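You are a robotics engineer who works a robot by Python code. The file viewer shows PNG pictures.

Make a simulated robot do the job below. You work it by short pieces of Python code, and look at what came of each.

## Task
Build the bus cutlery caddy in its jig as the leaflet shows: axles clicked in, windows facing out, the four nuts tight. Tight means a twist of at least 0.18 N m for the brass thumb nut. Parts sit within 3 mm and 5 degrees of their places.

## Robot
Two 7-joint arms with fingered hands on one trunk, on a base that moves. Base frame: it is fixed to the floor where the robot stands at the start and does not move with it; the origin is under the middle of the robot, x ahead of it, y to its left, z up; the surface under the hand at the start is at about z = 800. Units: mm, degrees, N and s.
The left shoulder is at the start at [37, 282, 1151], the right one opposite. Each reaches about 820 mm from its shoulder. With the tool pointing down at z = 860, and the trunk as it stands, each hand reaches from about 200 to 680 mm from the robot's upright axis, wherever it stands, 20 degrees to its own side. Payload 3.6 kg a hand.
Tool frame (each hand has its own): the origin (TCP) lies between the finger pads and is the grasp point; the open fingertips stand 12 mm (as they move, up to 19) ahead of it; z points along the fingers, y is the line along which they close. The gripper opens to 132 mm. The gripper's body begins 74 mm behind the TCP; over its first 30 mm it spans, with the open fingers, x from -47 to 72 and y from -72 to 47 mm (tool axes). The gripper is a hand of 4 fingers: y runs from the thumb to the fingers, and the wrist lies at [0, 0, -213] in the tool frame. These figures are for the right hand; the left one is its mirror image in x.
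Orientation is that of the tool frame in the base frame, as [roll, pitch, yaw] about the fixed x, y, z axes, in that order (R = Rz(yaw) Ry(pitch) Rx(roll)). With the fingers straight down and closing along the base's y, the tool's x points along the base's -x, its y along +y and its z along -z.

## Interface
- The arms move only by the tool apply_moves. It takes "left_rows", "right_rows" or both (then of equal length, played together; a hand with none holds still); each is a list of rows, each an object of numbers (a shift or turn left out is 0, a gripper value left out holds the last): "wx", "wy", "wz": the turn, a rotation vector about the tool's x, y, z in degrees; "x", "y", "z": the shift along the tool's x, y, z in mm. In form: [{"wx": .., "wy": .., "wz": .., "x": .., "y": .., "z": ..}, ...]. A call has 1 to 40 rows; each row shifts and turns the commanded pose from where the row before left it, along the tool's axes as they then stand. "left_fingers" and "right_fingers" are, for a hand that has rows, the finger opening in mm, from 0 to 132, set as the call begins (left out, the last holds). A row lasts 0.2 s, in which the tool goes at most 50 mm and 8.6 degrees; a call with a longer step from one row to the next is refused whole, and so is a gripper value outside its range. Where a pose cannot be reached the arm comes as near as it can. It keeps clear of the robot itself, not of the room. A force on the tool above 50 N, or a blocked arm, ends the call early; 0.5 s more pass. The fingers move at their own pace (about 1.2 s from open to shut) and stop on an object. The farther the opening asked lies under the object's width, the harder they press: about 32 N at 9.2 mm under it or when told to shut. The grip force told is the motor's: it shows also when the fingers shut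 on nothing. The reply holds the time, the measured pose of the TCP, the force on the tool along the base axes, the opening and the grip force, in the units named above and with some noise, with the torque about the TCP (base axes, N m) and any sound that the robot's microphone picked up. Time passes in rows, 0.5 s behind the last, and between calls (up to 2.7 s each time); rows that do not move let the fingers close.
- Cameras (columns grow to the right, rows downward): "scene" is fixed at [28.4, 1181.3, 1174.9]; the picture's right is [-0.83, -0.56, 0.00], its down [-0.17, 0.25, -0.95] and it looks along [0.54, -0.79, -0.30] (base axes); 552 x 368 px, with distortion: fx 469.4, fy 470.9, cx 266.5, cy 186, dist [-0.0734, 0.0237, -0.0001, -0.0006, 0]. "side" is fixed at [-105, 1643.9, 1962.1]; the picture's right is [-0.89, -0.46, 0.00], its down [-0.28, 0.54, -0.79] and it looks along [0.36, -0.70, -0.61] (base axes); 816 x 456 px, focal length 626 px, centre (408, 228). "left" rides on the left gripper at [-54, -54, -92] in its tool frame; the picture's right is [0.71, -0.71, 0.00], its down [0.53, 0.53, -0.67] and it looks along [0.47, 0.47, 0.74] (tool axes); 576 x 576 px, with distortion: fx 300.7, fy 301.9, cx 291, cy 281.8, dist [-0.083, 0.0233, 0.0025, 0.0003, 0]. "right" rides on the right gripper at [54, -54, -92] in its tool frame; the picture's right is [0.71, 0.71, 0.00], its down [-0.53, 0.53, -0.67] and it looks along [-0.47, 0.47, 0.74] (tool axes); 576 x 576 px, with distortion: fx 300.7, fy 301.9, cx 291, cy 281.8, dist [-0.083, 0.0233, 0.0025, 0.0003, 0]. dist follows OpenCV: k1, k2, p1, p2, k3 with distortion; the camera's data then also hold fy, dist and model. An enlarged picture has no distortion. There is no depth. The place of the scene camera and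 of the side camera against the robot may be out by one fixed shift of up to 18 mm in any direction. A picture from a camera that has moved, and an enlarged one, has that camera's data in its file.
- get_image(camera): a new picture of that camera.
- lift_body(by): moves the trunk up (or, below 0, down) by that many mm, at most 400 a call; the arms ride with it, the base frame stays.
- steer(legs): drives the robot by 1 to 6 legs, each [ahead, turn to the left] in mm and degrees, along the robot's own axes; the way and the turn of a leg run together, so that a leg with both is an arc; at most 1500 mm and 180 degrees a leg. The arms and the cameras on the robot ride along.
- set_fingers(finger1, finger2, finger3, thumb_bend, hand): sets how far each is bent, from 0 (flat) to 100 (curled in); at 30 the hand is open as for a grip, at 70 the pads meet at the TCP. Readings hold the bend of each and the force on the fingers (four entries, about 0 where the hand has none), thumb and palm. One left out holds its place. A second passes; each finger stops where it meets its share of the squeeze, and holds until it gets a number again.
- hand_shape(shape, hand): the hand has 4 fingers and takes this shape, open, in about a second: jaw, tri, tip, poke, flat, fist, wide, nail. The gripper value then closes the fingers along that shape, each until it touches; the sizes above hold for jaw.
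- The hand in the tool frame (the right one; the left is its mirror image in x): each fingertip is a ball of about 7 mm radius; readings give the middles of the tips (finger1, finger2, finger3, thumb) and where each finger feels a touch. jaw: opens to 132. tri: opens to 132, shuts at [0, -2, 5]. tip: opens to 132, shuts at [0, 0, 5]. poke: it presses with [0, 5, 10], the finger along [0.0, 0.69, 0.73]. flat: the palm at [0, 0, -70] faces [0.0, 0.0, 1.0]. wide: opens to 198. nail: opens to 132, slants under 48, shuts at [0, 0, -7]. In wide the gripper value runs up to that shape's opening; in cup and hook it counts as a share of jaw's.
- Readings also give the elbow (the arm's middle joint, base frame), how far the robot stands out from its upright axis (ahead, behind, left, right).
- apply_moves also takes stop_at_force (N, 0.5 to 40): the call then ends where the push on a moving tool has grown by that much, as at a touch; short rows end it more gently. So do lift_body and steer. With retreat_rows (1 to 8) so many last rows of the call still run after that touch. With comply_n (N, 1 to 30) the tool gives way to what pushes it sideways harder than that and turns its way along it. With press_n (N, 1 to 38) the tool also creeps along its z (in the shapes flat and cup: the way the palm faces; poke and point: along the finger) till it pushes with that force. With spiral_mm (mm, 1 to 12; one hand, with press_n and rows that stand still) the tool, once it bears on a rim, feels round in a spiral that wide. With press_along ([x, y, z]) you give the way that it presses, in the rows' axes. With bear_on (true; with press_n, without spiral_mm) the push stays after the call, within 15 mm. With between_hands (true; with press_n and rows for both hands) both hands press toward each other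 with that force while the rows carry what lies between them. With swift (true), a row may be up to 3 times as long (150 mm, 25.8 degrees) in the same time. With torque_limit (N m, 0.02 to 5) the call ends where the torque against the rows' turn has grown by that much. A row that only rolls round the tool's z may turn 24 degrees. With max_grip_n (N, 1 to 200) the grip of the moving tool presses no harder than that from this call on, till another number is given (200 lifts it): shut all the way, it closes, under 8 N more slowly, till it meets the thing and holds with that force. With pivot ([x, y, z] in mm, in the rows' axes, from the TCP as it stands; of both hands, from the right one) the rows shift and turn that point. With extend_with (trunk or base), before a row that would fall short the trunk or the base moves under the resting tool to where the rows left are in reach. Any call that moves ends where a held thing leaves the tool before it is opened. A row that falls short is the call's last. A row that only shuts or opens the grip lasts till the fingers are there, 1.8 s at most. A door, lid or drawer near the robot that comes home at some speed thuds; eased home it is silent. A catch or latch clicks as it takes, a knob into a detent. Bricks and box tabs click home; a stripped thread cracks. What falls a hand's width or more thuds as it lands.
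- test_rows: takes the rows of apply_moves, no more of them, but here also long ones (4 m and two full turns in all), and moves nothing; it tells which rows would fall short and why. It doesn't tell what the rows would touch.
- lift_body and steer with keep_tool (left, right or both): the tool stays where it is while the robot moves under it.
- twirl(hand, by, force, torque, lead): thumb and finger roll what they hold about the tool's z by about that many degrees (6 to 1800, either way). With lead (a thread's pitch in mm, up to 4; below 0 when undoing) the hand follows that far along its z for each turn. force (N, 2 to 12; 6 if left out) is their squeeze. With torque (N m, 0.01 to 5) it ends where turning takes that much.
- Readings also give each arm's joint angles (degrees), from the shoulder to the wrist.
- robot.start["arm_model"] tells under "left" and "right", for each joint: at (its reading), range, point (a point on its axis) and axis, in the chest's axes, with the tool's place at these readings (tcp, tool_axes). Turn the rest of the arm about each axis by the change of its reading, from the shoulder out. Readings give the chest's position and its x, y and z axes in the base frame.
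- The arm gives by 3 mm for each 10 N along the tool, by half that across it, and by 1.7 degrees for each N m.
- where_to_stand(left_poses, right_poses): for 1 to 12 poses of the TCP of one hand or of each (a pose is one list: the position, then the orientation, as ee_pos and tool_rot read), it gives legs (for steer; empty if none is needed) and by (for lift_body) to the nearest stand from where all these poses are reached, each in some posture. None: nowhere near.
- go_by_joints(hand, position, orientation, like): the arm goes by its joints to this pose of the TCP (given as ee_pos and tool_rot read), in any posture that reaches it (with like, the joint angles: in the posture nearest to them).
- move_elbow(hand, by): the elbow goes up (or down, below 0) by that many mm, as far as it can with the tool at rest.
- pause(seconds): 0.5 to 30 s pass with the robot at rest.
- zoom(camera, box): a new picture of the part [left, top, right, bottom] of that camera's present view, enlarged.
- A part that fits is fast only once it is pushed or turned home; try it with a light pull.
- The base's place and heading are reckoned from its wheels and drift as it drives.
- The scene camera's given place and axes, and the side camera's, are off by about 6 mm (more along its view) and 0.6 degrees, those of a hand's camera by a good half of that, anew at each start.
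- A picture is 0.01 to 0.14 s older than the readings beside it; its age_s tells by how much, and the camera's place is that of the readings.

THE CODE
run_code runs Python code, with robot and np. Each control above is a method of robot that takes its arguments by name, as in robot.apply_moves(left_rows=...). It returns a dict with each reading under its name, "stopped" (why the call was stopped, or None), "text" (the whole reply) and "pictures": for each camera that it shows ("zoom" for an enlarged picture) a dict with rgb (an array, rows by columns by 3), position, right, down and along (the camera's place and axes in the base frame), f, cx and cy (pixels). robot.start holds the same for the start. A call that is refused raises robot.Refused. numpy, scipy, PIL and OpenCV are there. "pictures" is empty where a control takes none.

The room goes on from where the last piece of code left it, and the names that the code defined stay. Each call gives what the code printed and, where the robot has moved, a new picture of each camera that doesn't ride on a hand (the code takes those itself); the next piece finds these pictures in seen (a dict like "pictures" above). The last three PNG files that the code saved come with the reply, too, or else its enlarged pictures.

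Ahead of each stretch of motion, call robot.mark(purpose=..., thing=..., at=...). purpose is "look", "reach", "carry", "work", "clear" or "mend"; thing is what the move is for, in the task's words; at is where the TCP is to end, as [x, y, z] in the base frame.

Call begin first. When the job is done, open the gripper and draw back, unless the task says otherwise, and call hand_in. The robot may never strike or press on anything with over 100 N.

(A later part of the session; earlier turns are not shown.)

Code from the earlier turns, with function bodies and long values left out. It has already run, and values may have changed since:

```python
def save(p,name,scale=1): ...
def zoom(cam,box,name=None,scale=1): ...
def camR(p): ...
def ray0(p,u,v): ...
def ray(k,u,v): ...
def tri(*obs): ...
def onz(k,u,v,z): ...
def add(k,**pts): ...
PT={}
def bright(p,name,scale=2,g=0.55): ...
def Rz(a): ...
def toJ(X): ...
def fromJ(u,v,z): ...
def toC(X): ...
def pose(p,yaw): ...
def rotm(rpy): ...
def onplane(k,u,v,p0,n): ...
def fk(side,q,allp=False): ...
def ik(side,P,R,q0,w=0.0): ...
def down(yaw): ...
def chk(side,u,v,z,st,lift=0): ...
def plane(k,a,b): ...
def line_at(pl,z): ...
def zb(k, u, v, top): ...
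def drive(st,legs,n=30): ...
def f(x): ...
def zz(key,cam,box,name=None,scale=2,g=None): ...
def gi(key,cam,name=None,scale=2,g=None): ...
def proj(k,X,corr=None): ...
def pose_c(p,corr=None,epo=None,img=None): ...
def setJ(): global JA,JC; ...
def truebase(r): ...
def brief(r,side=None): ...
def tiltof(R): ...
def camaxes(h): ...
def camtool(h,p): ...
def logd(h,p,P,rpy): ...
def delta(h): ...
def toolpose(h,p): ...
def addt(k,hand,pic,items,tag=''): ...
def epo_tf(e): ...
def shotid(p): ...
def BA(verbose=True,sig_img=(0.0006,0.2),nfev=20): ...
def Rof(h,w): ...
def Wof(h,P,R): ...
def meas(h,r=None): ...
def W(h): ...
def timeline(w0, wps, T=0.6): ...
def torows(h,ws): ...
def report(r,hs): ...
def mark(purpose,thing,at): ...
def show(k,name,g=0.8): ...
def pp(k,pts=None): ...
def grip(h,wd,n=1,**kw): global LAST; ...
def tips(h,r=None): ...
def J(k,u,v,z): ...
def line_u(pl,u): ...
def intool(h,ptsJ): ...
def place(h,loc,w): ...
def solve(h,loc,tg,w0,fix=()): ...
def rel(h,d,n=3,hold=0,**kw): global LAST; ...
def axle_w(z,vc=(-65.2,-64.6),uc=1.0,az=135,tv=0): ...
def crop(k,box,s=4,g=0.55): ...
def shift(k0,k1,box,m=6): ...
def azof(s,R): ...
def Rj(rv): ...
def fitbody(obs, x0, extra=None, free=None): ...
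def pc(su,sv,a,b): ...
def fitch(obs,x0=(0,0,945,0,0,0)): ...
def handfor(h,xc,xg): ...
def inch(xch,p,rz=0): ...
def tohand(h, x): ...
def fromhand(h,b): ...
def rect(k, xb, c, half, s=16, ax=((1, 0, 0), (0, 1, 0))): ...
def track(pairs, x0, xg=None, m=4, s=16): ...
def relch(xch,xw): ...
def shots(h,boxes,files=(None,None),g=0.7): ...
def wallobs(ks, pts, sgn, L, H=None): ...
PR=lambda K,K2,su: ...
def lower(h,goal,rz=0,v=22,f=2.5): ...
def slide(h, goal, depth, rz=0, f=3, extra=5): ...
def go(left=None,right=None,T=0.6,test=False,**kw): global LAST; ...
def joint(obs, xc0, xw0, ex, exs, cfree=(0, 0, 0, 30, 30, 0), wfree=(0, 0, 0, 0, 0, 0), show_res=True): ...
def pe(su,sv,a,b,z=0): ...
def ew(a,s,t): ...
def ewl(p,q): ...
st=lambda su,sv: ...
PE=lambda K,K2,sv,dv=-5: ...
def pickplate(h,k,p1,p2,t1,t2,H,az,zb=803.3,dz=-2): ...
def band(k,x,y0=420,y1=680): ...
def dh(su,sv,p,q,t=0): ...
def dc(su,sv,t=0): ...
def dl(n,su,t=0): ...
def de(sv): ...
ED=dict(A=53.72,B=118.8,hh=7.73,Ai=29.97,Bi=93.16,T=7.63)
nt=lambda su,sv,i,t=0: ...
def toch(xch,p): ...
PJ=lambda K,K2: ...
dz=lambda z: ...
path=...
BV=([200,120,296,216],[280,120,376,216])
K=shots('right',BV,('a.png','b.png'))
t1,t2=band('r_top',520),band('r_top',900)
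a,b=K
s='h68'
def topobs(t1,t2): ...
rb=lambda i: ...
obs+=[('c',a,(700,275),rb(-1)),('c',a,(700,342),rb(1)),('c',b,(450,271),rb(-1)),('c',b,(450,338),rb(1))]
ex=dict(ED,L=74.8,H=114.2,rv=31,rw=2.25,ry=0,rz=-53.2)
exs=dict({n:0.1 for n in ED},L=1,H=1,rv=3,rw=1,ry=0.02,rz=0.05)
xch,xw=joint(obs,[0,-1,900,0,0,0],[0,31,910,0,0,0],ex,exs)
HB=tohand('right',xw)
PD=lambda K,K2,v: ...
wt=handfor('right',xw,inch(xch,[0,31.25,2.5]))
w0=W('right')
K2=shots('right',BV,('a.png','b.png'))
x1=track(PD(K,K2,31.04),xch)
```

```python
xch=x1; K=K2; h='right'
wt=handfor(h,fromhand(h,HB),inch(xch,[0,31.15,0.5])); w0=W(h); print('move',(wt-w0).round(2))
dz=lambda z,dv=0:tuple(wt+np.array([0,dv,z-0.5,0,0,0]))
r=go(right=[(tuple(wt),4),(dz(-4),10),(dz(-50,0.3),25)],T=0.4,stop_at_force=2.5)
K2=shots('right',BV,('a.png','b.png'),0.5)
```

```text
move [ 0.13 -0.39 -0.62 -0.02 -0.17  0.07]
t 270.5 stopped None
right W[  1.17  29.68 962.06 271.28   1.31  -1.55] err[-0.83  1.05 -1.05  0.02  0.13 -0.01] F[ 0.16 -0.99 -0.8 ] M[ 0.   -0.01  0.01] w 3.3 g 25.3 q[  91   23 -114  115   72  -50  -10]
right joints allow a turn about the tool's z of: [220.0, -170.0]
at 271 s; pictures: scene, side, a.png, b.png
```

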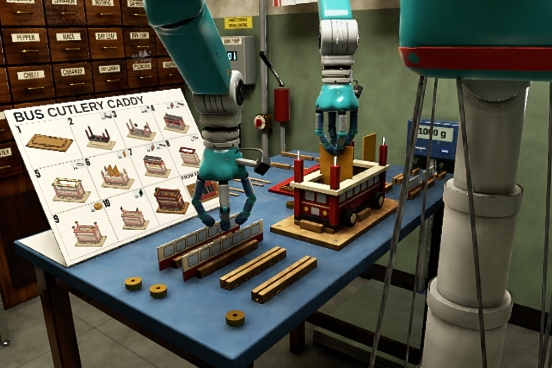

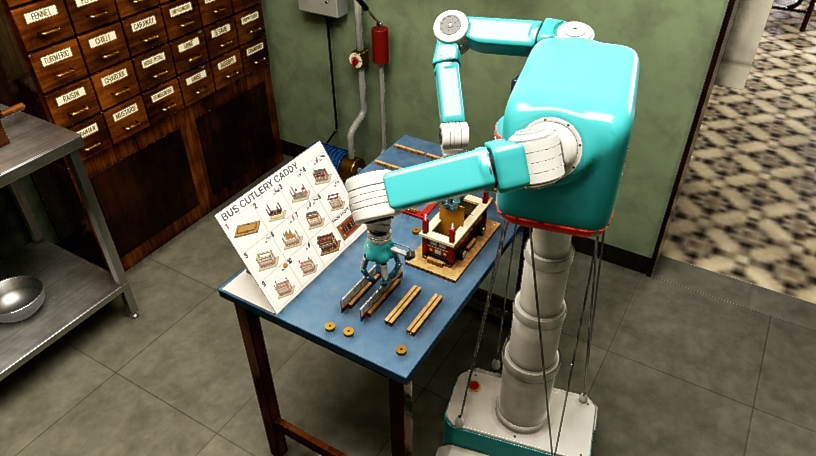

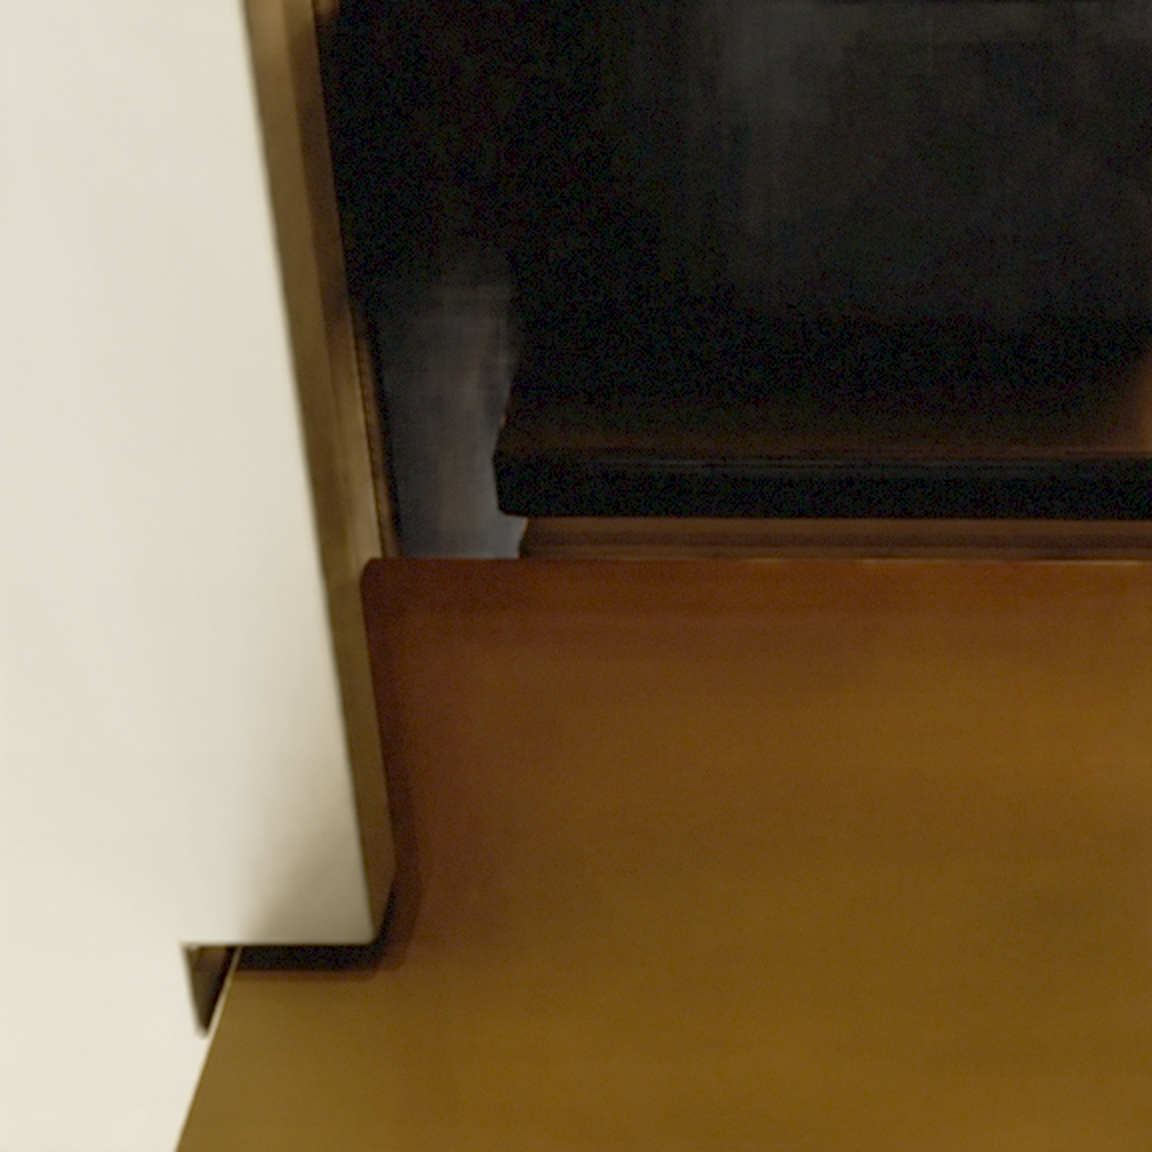

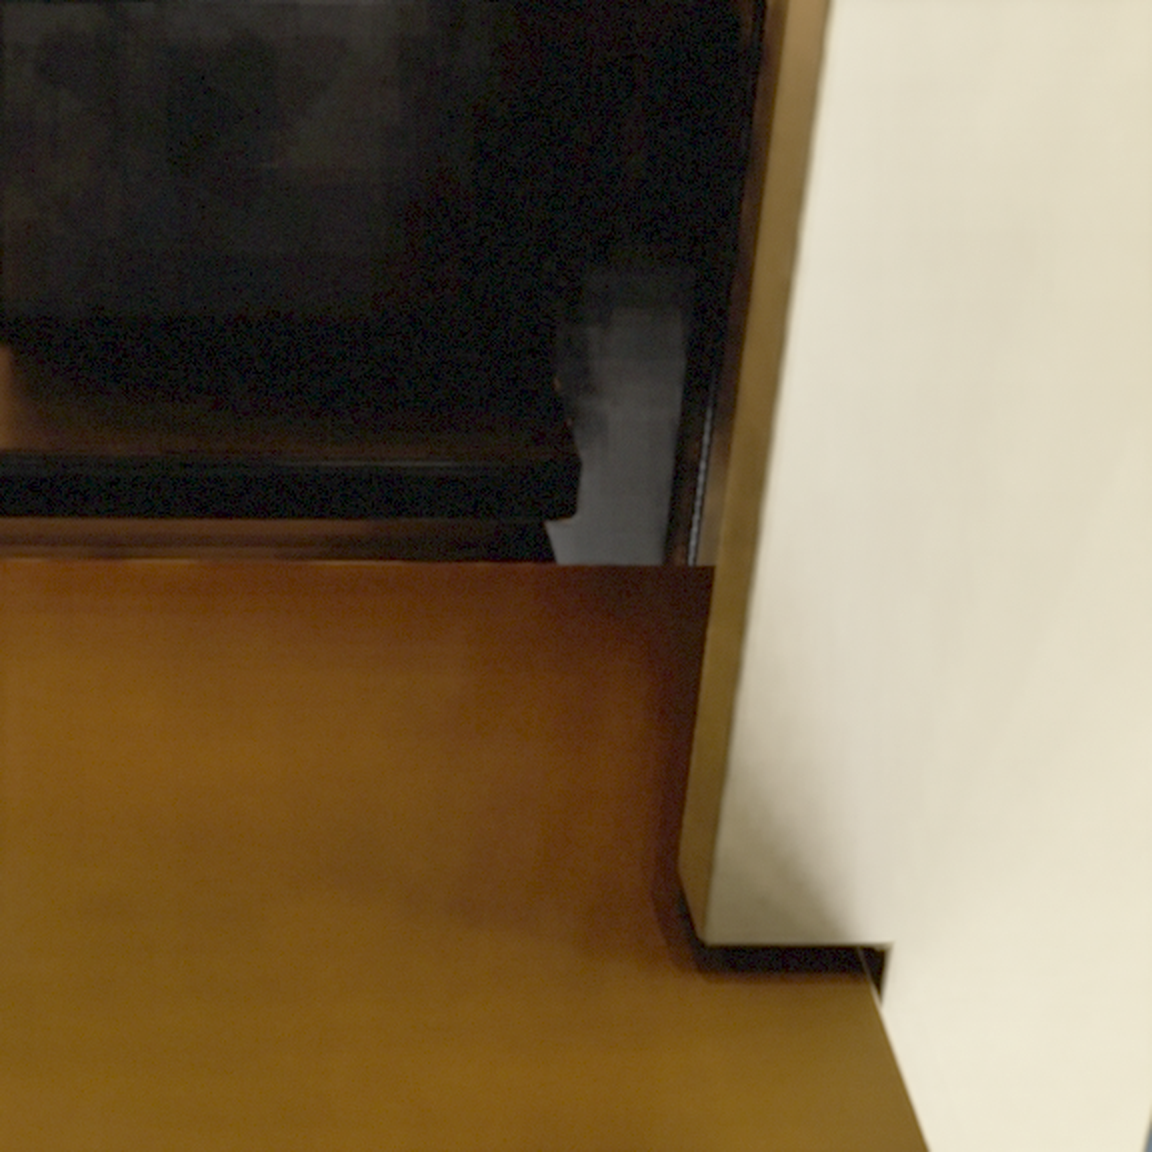

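```python
a,b=K2; E=dict(ED,Ai=30.16,nv=31.04,nw=2.43,nd=9.06)
x1=fitch([(a,(375,943),nt(1,1,-1)(E)),(a,(182,942),nt(1,1,-1,1)(E)),(b,(703,944),nt(-1,1,-1)(E)),(b,(892,943),nt(-1,1,-1,1)(E))],(0,0,902,0,0,0))
e=relch(x1,fromhand('right',HB)); print('rel',e.round(2))
for z in(-53.2,-54.2): print(z,[toch(x1,J(k,*p,x1[2]+z)).round(2) for k,p in[(a,(700,518)),(b,(400,519)),(a,(496,513)),(b,(577,519))]])
print('foot',[toch(x1,J(k,*p,x1[2]+e[2])).round(2) for k,p in[(a,(700,560)),(b,(400,563))]])
for z in(-53.2,-54.2): print('earlier',z,[toch(xch,J(k,*p,xch[2]+z)).round(2) for k,p in[(K[0],(700,236)),(K[0],(700,305)),(K[0],(582,233)),(K[1],(496,237))]])
```

```text
chassis [  0.85  -1.01 900.79   0.    -0.     0.32] res [-0. -0.  0.  0. -0. -1.  0.  1.]
rel [ -0.71  31.81 -49.05   0.01   0.12   0.04]
-53.2 [array([ 17.96,  29.44, -53.2 ]), array([-19.94,  29.44, -53.2 ]), array([ 29.88,  29.2 , -53.2 ]), array([-30.4,  29.4, -53.2])]
-54.2 [array([ 18.04,  29.84, -54.2 ]), array([-20.04,  29.83, -54.2 ]), array([ 30.02,  29.59, -54.2 ]), array([-30.56,  29.79, -54.2 ])]
foot [array([ 17.77,  30.24, -49.05]), array([-19.67,  30.37, -49.05])]
earlier -53.2 [array([ 21.08,  29.54, -53.2 ]), array([ 21.37,  34.12, -53.2 ]), array([ 29.23,  29.39, -53.2 ]), array([-30.38,  29.49, -53.2 ])]
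earlier -54.2 [array([ 21.16,  29.86, -54.2 ]), array([ 21.45,  34.46, -54.2 ]), array([ 29.34,  29.71, -54.2 ]), array([-30.5,  29.8, -54.2])]
at 271 s; pictures: none, as the robot has not moved
```

```python
w=W('right')
r=go(right=[((w[0]+0.3,w[1],w[2]-8,*w[3:]),10),((w[0]+0.4,w[1],w[2]-19,*w[3:]),20),((w[0]+0.4,w[1],w[2]-28,*w[3:]),10)],T=0.4,stop_at_force=2.5)
K2=shots('right',([200,120,376,296],),('a.png',),0.5)
zz('h69','scene',[280,120,400,220],'b.png',2,0.7)
```

```text
t 273.4 stopped stopped in row 12 (right hand): the force on the tool changed by as much as was asked; the commanded pose now lies on the row's line, as far along as the tool got
right W[  2.53  29.73 939.74 271.27   1.27  -1.53] err[ 0.96  0.05  5.67 -0.01 -0.04  0.02] F[0.68 0.34 0.3 ] M[ 0.02 -0.04 -0.02] w 3.7 g 25.0 q[  88   22 -115  112   70  -50  -10]
right joints allow a turn about the tool's z of: [240.0, -150.0]
stopped in row 12 (right hand): the force on the tool changed by as much as was asked; the commanded pose now lies on the row's line, as far along as the tool got
at 273 s; pictures: scene, side, a.png, b.png
```

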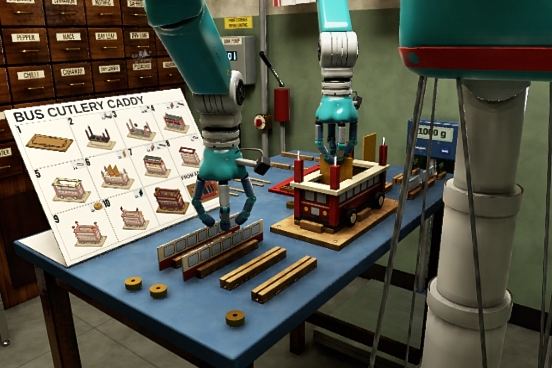

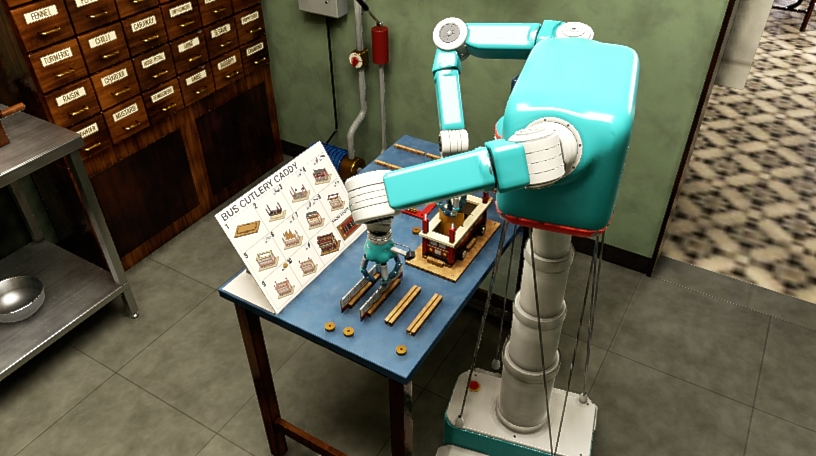

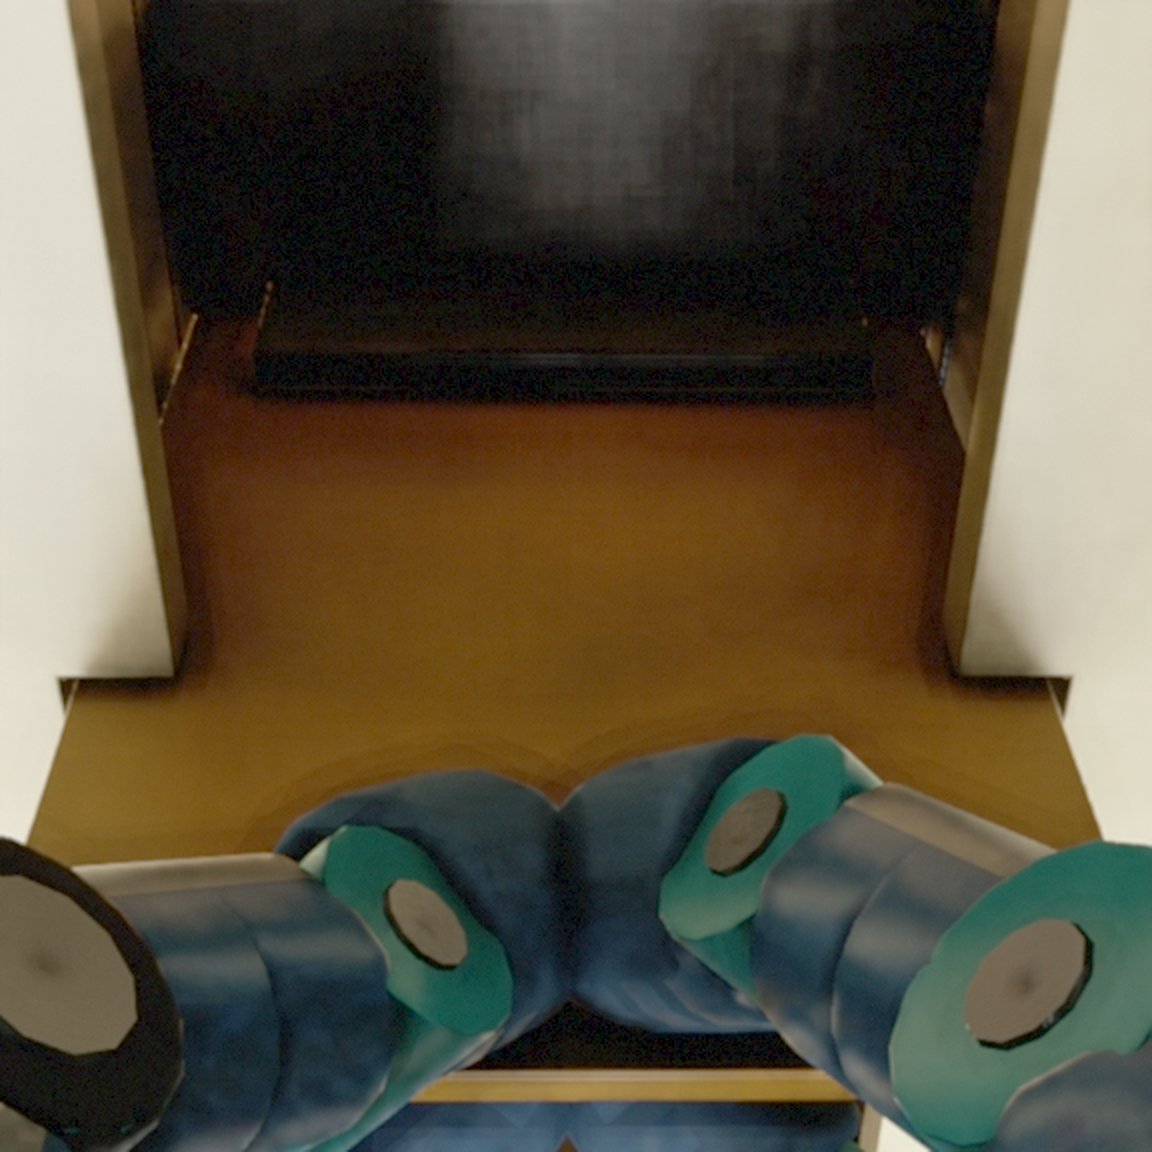

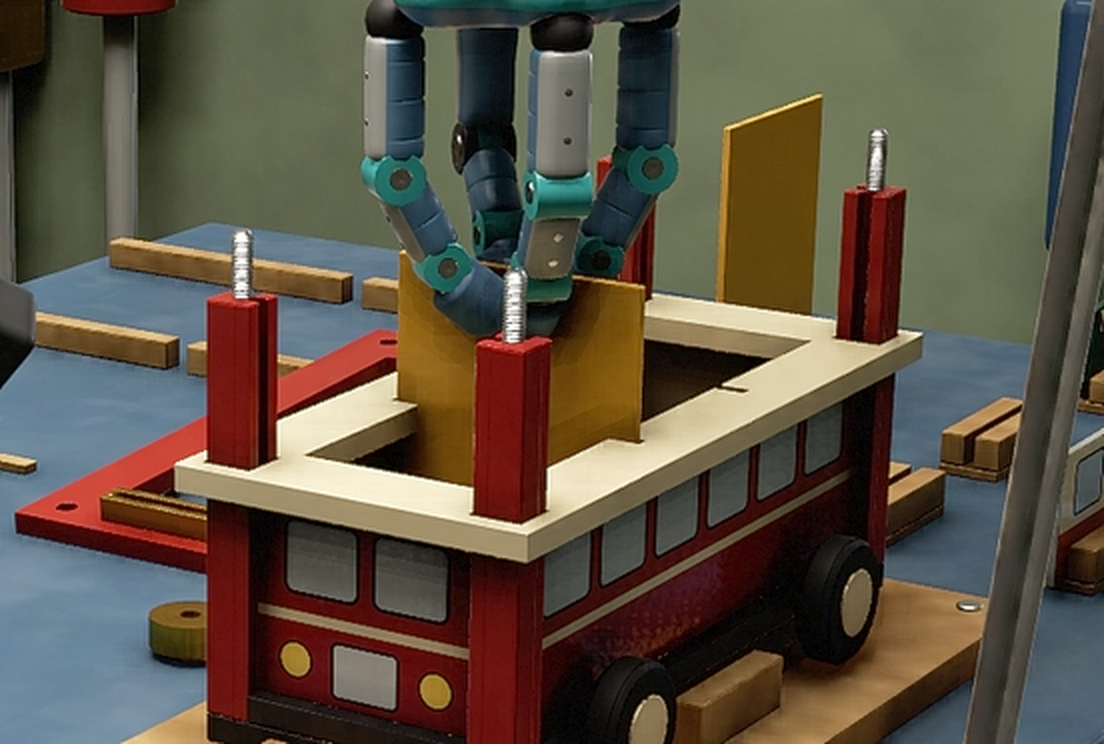

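```python
mark('clear','divider',(2,30,1000))
r=grip('right',33)
w=W('right')
path=[((w[0],w[1],965,*w[3:]),70),((w[0]+5,w[1]-5,1002,268),130),((60,-170,1000,215),190),((99,-320,980,182),180),((102,-331,951,180.2),80)]
mark('reach','second divider',(102,-331,915.5))
r=go(right=path)
K=shots('right',([200,120,376,296],),('a.png',),0.7)
```

```text
t 274.9 stopped None
right W[  2.48  29.73 939.83 271.26   1.3   -1.53] err[ 0.91  0.05  5.77 -0.02 -0.01  0.02] F[-0.29 -0.12  0.6 ] M[-0.01 -0.01  0.03] w 34.6 g 0.1 q[  88   22 -115  112   70  -50  -10]
right joints allow a turn about the tool's z of: [240.0, -150.0]
tips [[23.5, 0.1, 5.5], [0.0, 23.9, 5.3], [-23.4, 0.1, 5.1], [0.0, -23.0, 5.0]] forces [0.0, 0.1, 0.0, 0.0, 0.0, 0.1] bend [60.0, 60.0, 60.0, 59.0] {}
t 279.1 stopped None
right W[ 101.37 -330.72  950.65  180.48   -0.05   -0.02] err[-0.63  0.28 -0.35  0.28 -0.05 -0.02] F[0.29 0.12 0.4 ] M[ 0.01 -0.01  0.01] w 34.5 g 0.1 q[  76   84 -122  116   73  -39   18]
right joints allow a turn about the tool's z of: [150.0, -200.0]
at 279 s; pictures: scene, side, a.png
```

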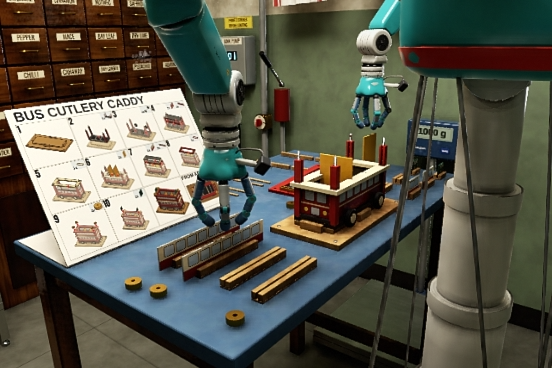

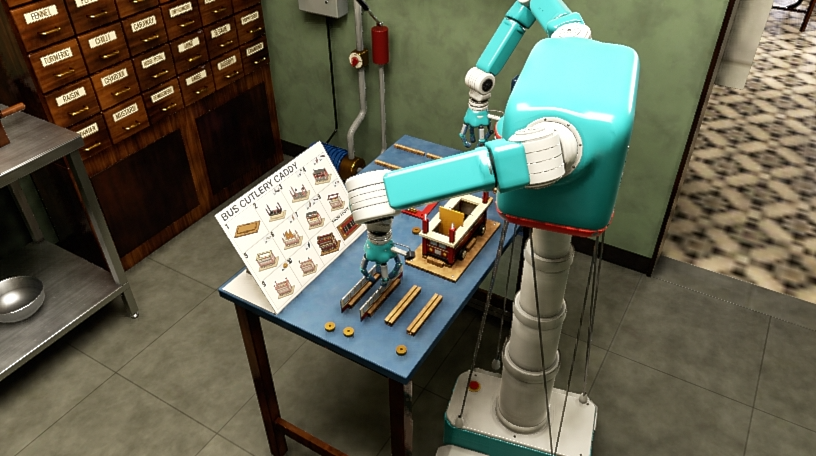

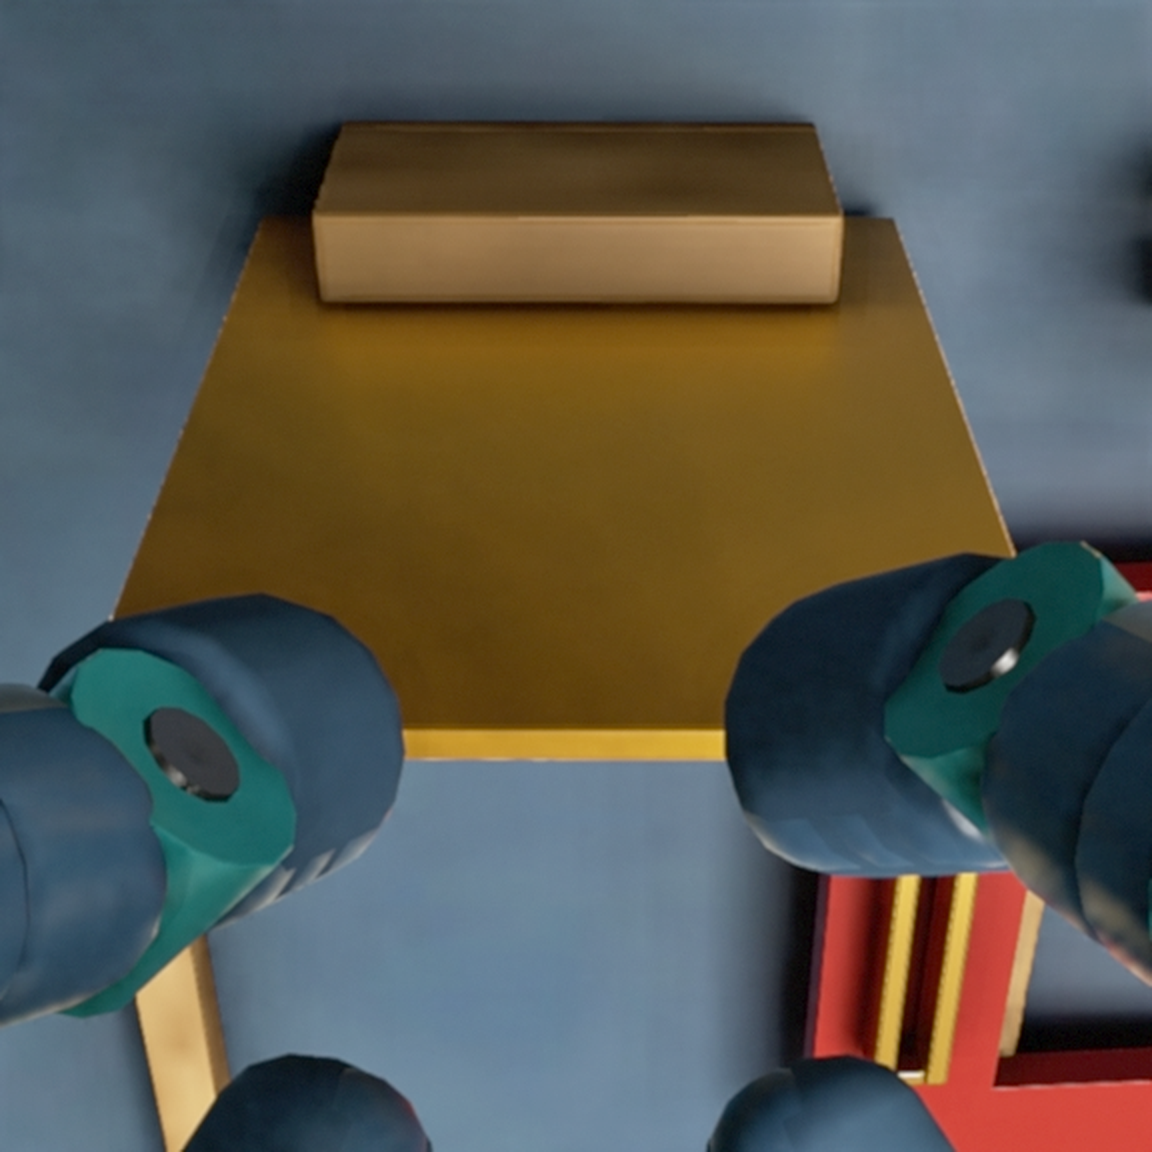

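```python
g=pickplate('right',K[0],(260,217),(894,218),(570,729),(570,759),114.2,180); print(g)
r=go(right=[(g,45)],T=0.5)
r=grip('right',0,n=2,max_grip_n=25)
w=W('right')
path=[((w[0],w[1],965,w[3],w[4],w[5]),70),((98,-290,1092,200),150),((25,-62,1092,262),180),((1.5,-33.3,1060,271.1,0.8,-1.6),120),((1.5,-33.3,1021,271.1,0.8,-1.6),80)]
mark('carry','second divider',(1.5,-33.3,940))
r=go(right=path)
K=shots('right',BV,('a.png','b.png'))
zz('r_top','right',[240,240,336,336],None,2,0.7)
zz('h70','scene',[290,95,410,195],'c.png',2,0.7)
```

```text
L 76.12 bottom [ 100.38 -330.46  803.3 ] top [ 101.58 -330.28  917.5 ]
(np.float64(101.58415056708415), np.float64(-330.46038101165004), 915.5, np.float64(180.16249765799213), 0, 0)
t 281.0 stopped None
right W[ 102.56 -331.24  915.01  180.5    -0.09    0.06] err[ 0.97 -0.78 -0.49  0.33 -0.09  0.06] F[-0.31  0.08 -0.6 ] M[ 0.02 -0.01 -0.01] w 34.5 g 0.1 q[  71   80 -122  112   70  -35   21]
right joints allow a turn about the tool's z of: [150.0, -200.0]
t 282.9 stopped None
right W[ 101.89 -329.72  915.3   180.01   -0.     -0.01] err[ 0.3   0.74 -0.2  -0.15 -0.   -0.01] F[0.66 0.64 0.3 ] M[-0.   -0.08  0.02] w 6.5 g 25.0 q[  71   80 -122  112   70  -35   22]
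right joints allow a turn about the tool's z of: [150.0, -200.0]
tips [[7.7, 0.2, 3.6], [0.0, 7.8, 5.3], [-7.2, 0.6, 3.6], [-1.1, -6.6, 2.4]] forces [24.6, 26.0, 24.2, 0.0, 23.7, 0.0] bend [70.0, 70.0, 70.0, 68.0] {'right_touch': [[4.8, 3.1, 7.0], [1.8, 5.0, 7.7], [-4.6, -1.6, 6.5], [-2.0, -5.1, 2.9]]}
t 288.0 stopped None
right W[   0.32  -34.94 1021.51  271.02    0.76   -1.9 ] err[-1.18 -1.64  0.51 -0.08 -0.04 -0.3 ] F[ 0.17  0.41 -1.4 ] M[-0.01 -0.01 -0.03] w 6.6 g 24.7 q[  92   40 -110  132   71  -57  -11]
right joints allow a turn about the tool's z of: [210.0, -200.0]
at 288 s; pictures: scene, side, a.png, b.png, c.png
```

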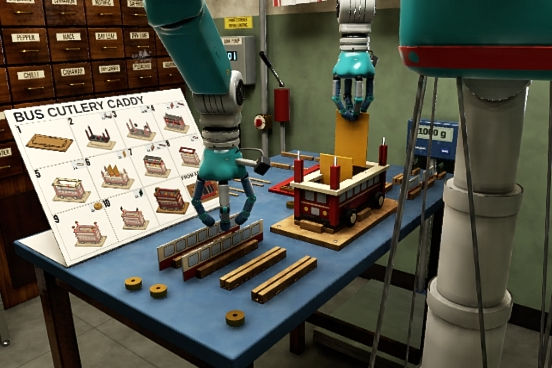

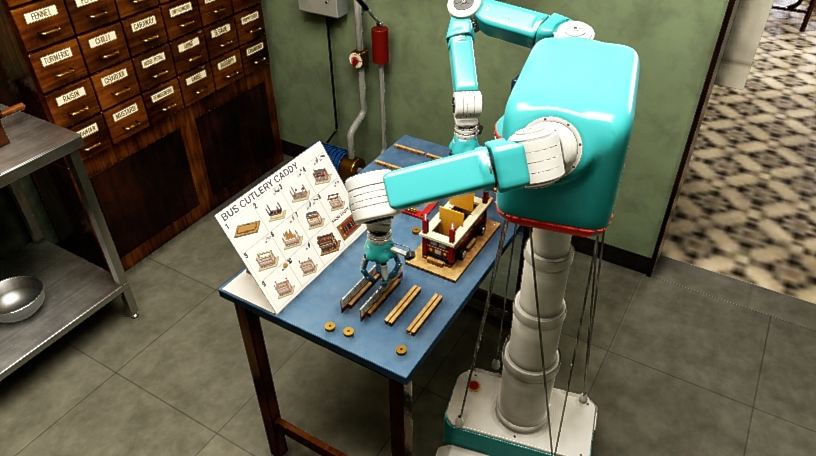

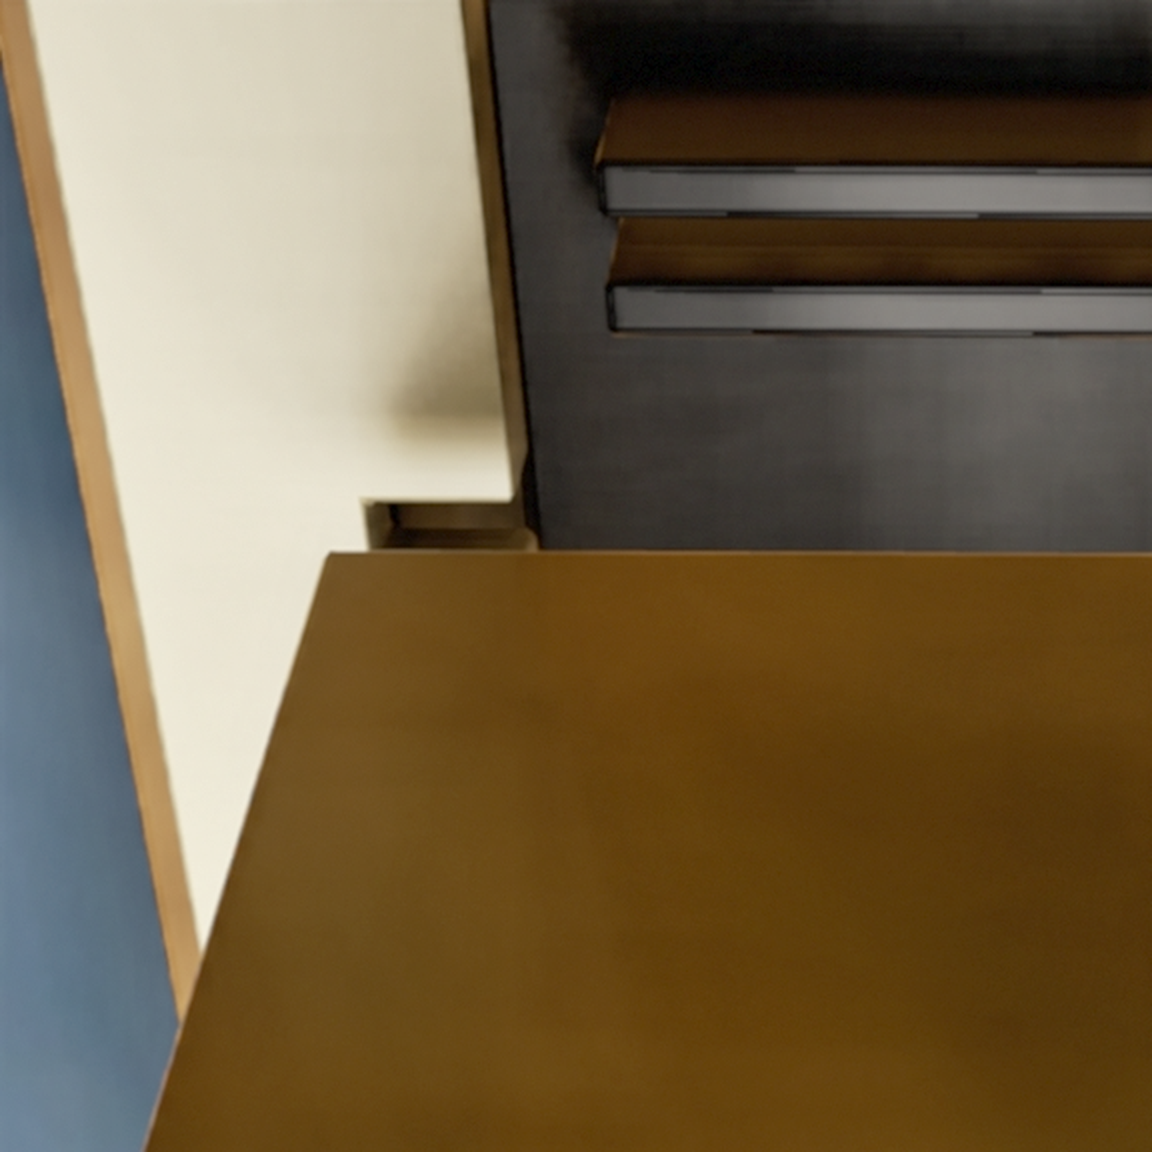

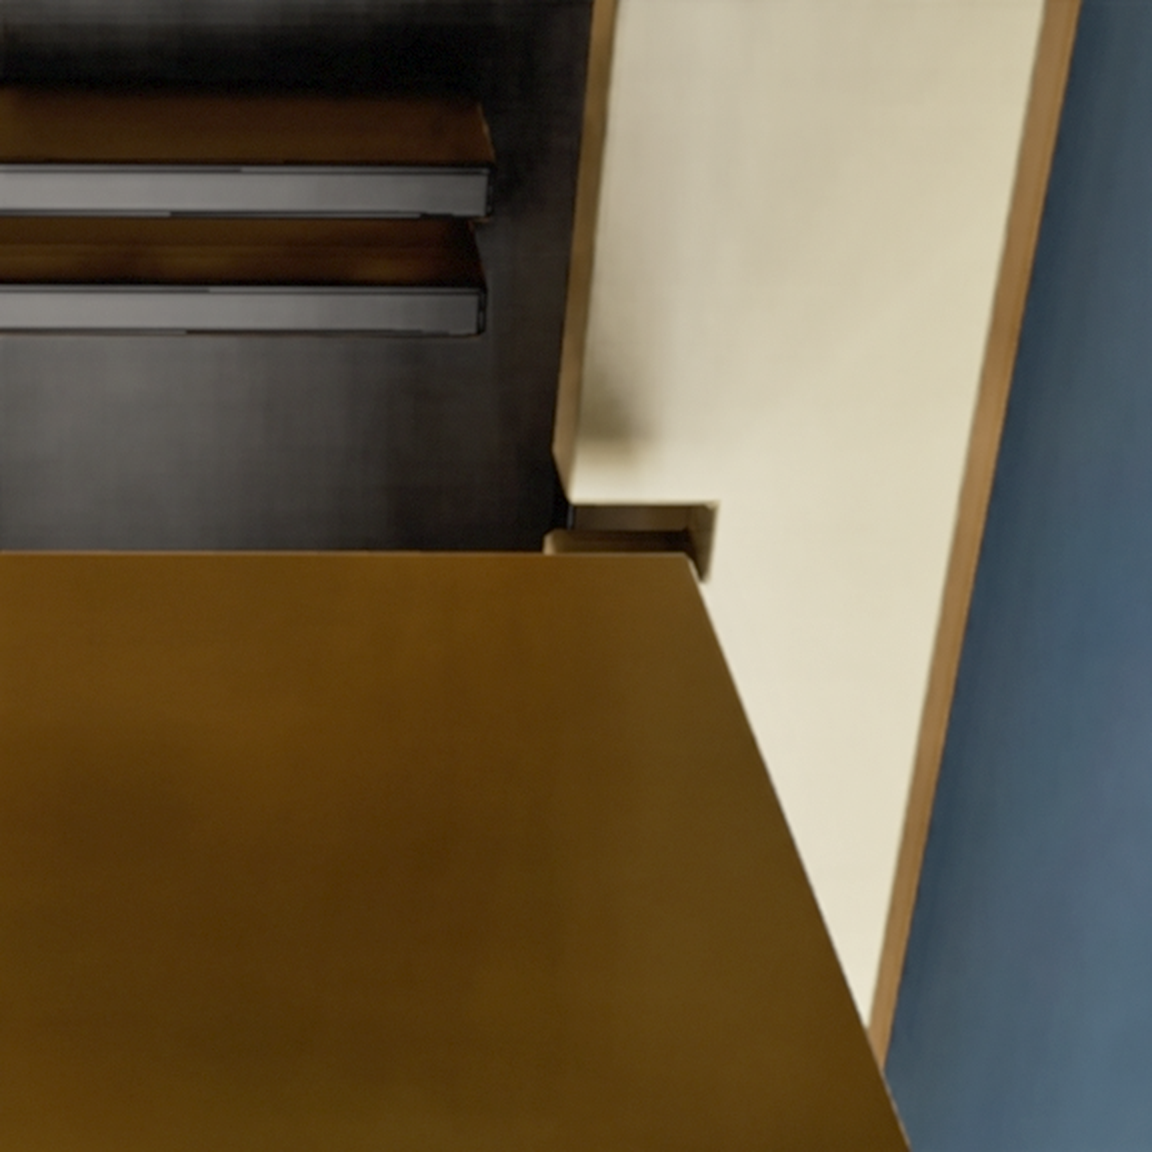

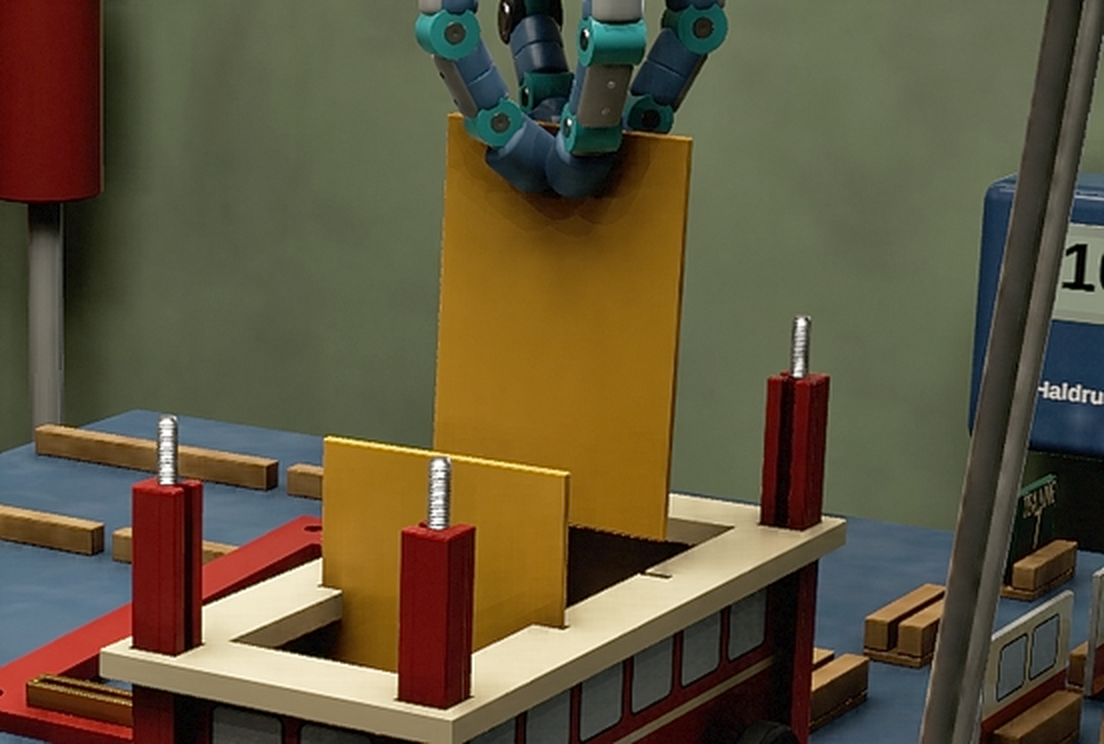

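```python
ED.update(Ai=30.12,nv=31.05,nw=2.42,nd=9.05)
t1,t2=band('r_top',520),band('r_top',900); print(t1,t2)
a,b=K; s='h70'
obs=[('w',a,(328,551),ew(1,-1,0)),('w',b,(689,553),ew(-1,-1,0)),('w',a,(144,1150),ewl((1,-1,0),(1,-1,1))),('w',b,(912,1150),ewl((-1,-1,0),(-1,-1,1)))]+topobs(t1,t2)+[
 ('w',s,(448,116),ew(1,1,1)),('w',s,(688,141),ew(-1,1,1)),('w',s,(434,440),ewl((1,1,0),(1,1,1))),('w',s,(663,541),ew(-1,1,0))]
obs+=[('c',a,(513,500),nt(1,-1,1)),('c',a,(361,499),nt(1,-1,1,1)),('c',b,(571,503),nt(-1,-1,1)),('c',b,(720,502),nt(-1,-1,1,1)),('c',a,(460,2),dl('Ai',1)),('c',a,(33,2),dl('A',1)),('c',a,(200,940),dl('A',1)),('c',b,(619,2),dl('Ai',-1)),('c',b,(1044,2),dl('A',-1)),('c',b,(870,1020),dl('A',-1)),
 ('c',s,(100,650),dc(1,1)),('c',s,(453,719),dc(-1,1)),('c',s,(847,520),dc(-1,-1)),('c',s,(231,641),lambda e:[e['Ai'],e['Bi'],0]),('c',s,(735,527),lambda e:[-e['Ai'],-e['Bi'],0])]
obs+=[('c',a,(700,217),rb(-1)),('c',a,(700,284),rb(1)),('c',b,(420,218),rb(-1)),('c',b,(420,286),rb(1))]
ex=dict(ED,L=75.5,H=114.24,rv=-31,rw=2.25,ry=0,rz=-53.2); exs=dict({n:0.07 for n in ED},L=0.1,H=0.2,rv=3,rw=1,ry=0.02,rz=0.05)
xch,xw=joint(obs,[0,-1,901.5,0,0,0],[0,-31,910,0,0,0],ex,exs)
xch[3:5]=0; HB=tohand('right',xw)
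wt=handfor('right',xw,inch(xch,[0,-30.9,2.5])); w0=W('right'); print(wt-w0)
r=go(right=[((wt[0],wt[1],w0[2]-2,*wt[3:]),12),(tuple(wt),15)],T=0.4,stop_at_force=2.5)
K2=shots('right',BV,('a.png','b.png'))
x1=track(PD(K,K2,-31.05),xch); print('rel',relch(x1,fromhand('right',HB)).round(2))
```

```text
((520, 528.5), (520, 582.5)) ((900, 522.5), (900, 578.5))
chassis [  0.24  -0.73 901.17   0.     0.     0.3 ] part [  2.14 -33.93 911.8    0.03  -1.21  -0.12] {'A': np.float64(53.72), 'B': np.float64(118.81), 'hh': np.float64(7.73), 'Ai': np.float64(30.21), 'Bi': np.float64(93.13), 'T': np.float64(7.5), 'nv': np.float64(31.04), 'nw': np.float64(2.41), 'nd': np.float64(9.08), 'L': np.float64(75.55), 'H': np.float64(114.13), 'rv': np.float64(-30.37), 'rw': np.float64(2.31), 'ry': np.float64(-0.0), 'rz': np.float64(-53.2)} off [-0.22 -0.48 -0.69]
rel [  1.73 -33.22  10.63   0.03  -1.21  -0.42] sd [0.05 0.09 0.21 0.07 0.06 0.09]
[[0, 0], [1, -1], [0], [1], [-6], [-4], [6], [5], [1, 0], [1, 1], [0], [0, 1], [0, 0], [1, 0], [0, -1], [0, 1], [-1], [3], [-3], [1], [-1], [1], [1, -1], [-1, 0], [-1, 0], [-4, 0], [2, 0], [0], [0], [0], [0]]
[ 0.59  2.37 -8.11  0.4   1.22  0.05]
t 289.4 stopped None
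right W[   1.28  -32.24 1013.45  271.39    1.93   -1.65] err[ 0.38  0.33  0.05 -0.03 -0.06  0.21] F[-0.15 -0.71 -0.9 ] M[0.03 0.03 0.01] w 6.6 g 25.0 q[  91   39 -110  130   72  -56  -13]
right joints allow a turn about the tool's z of: [210.0, -190.0]
chassis [  3.29  -4.11 902.1    0.     0.    -4.21] match [0.83, 0.82]
rel [ -0.38 -27.69   1.62  -0.21  -0.06   4.49]
at 289 s; pictures: scene, side, a.png, b.png
```

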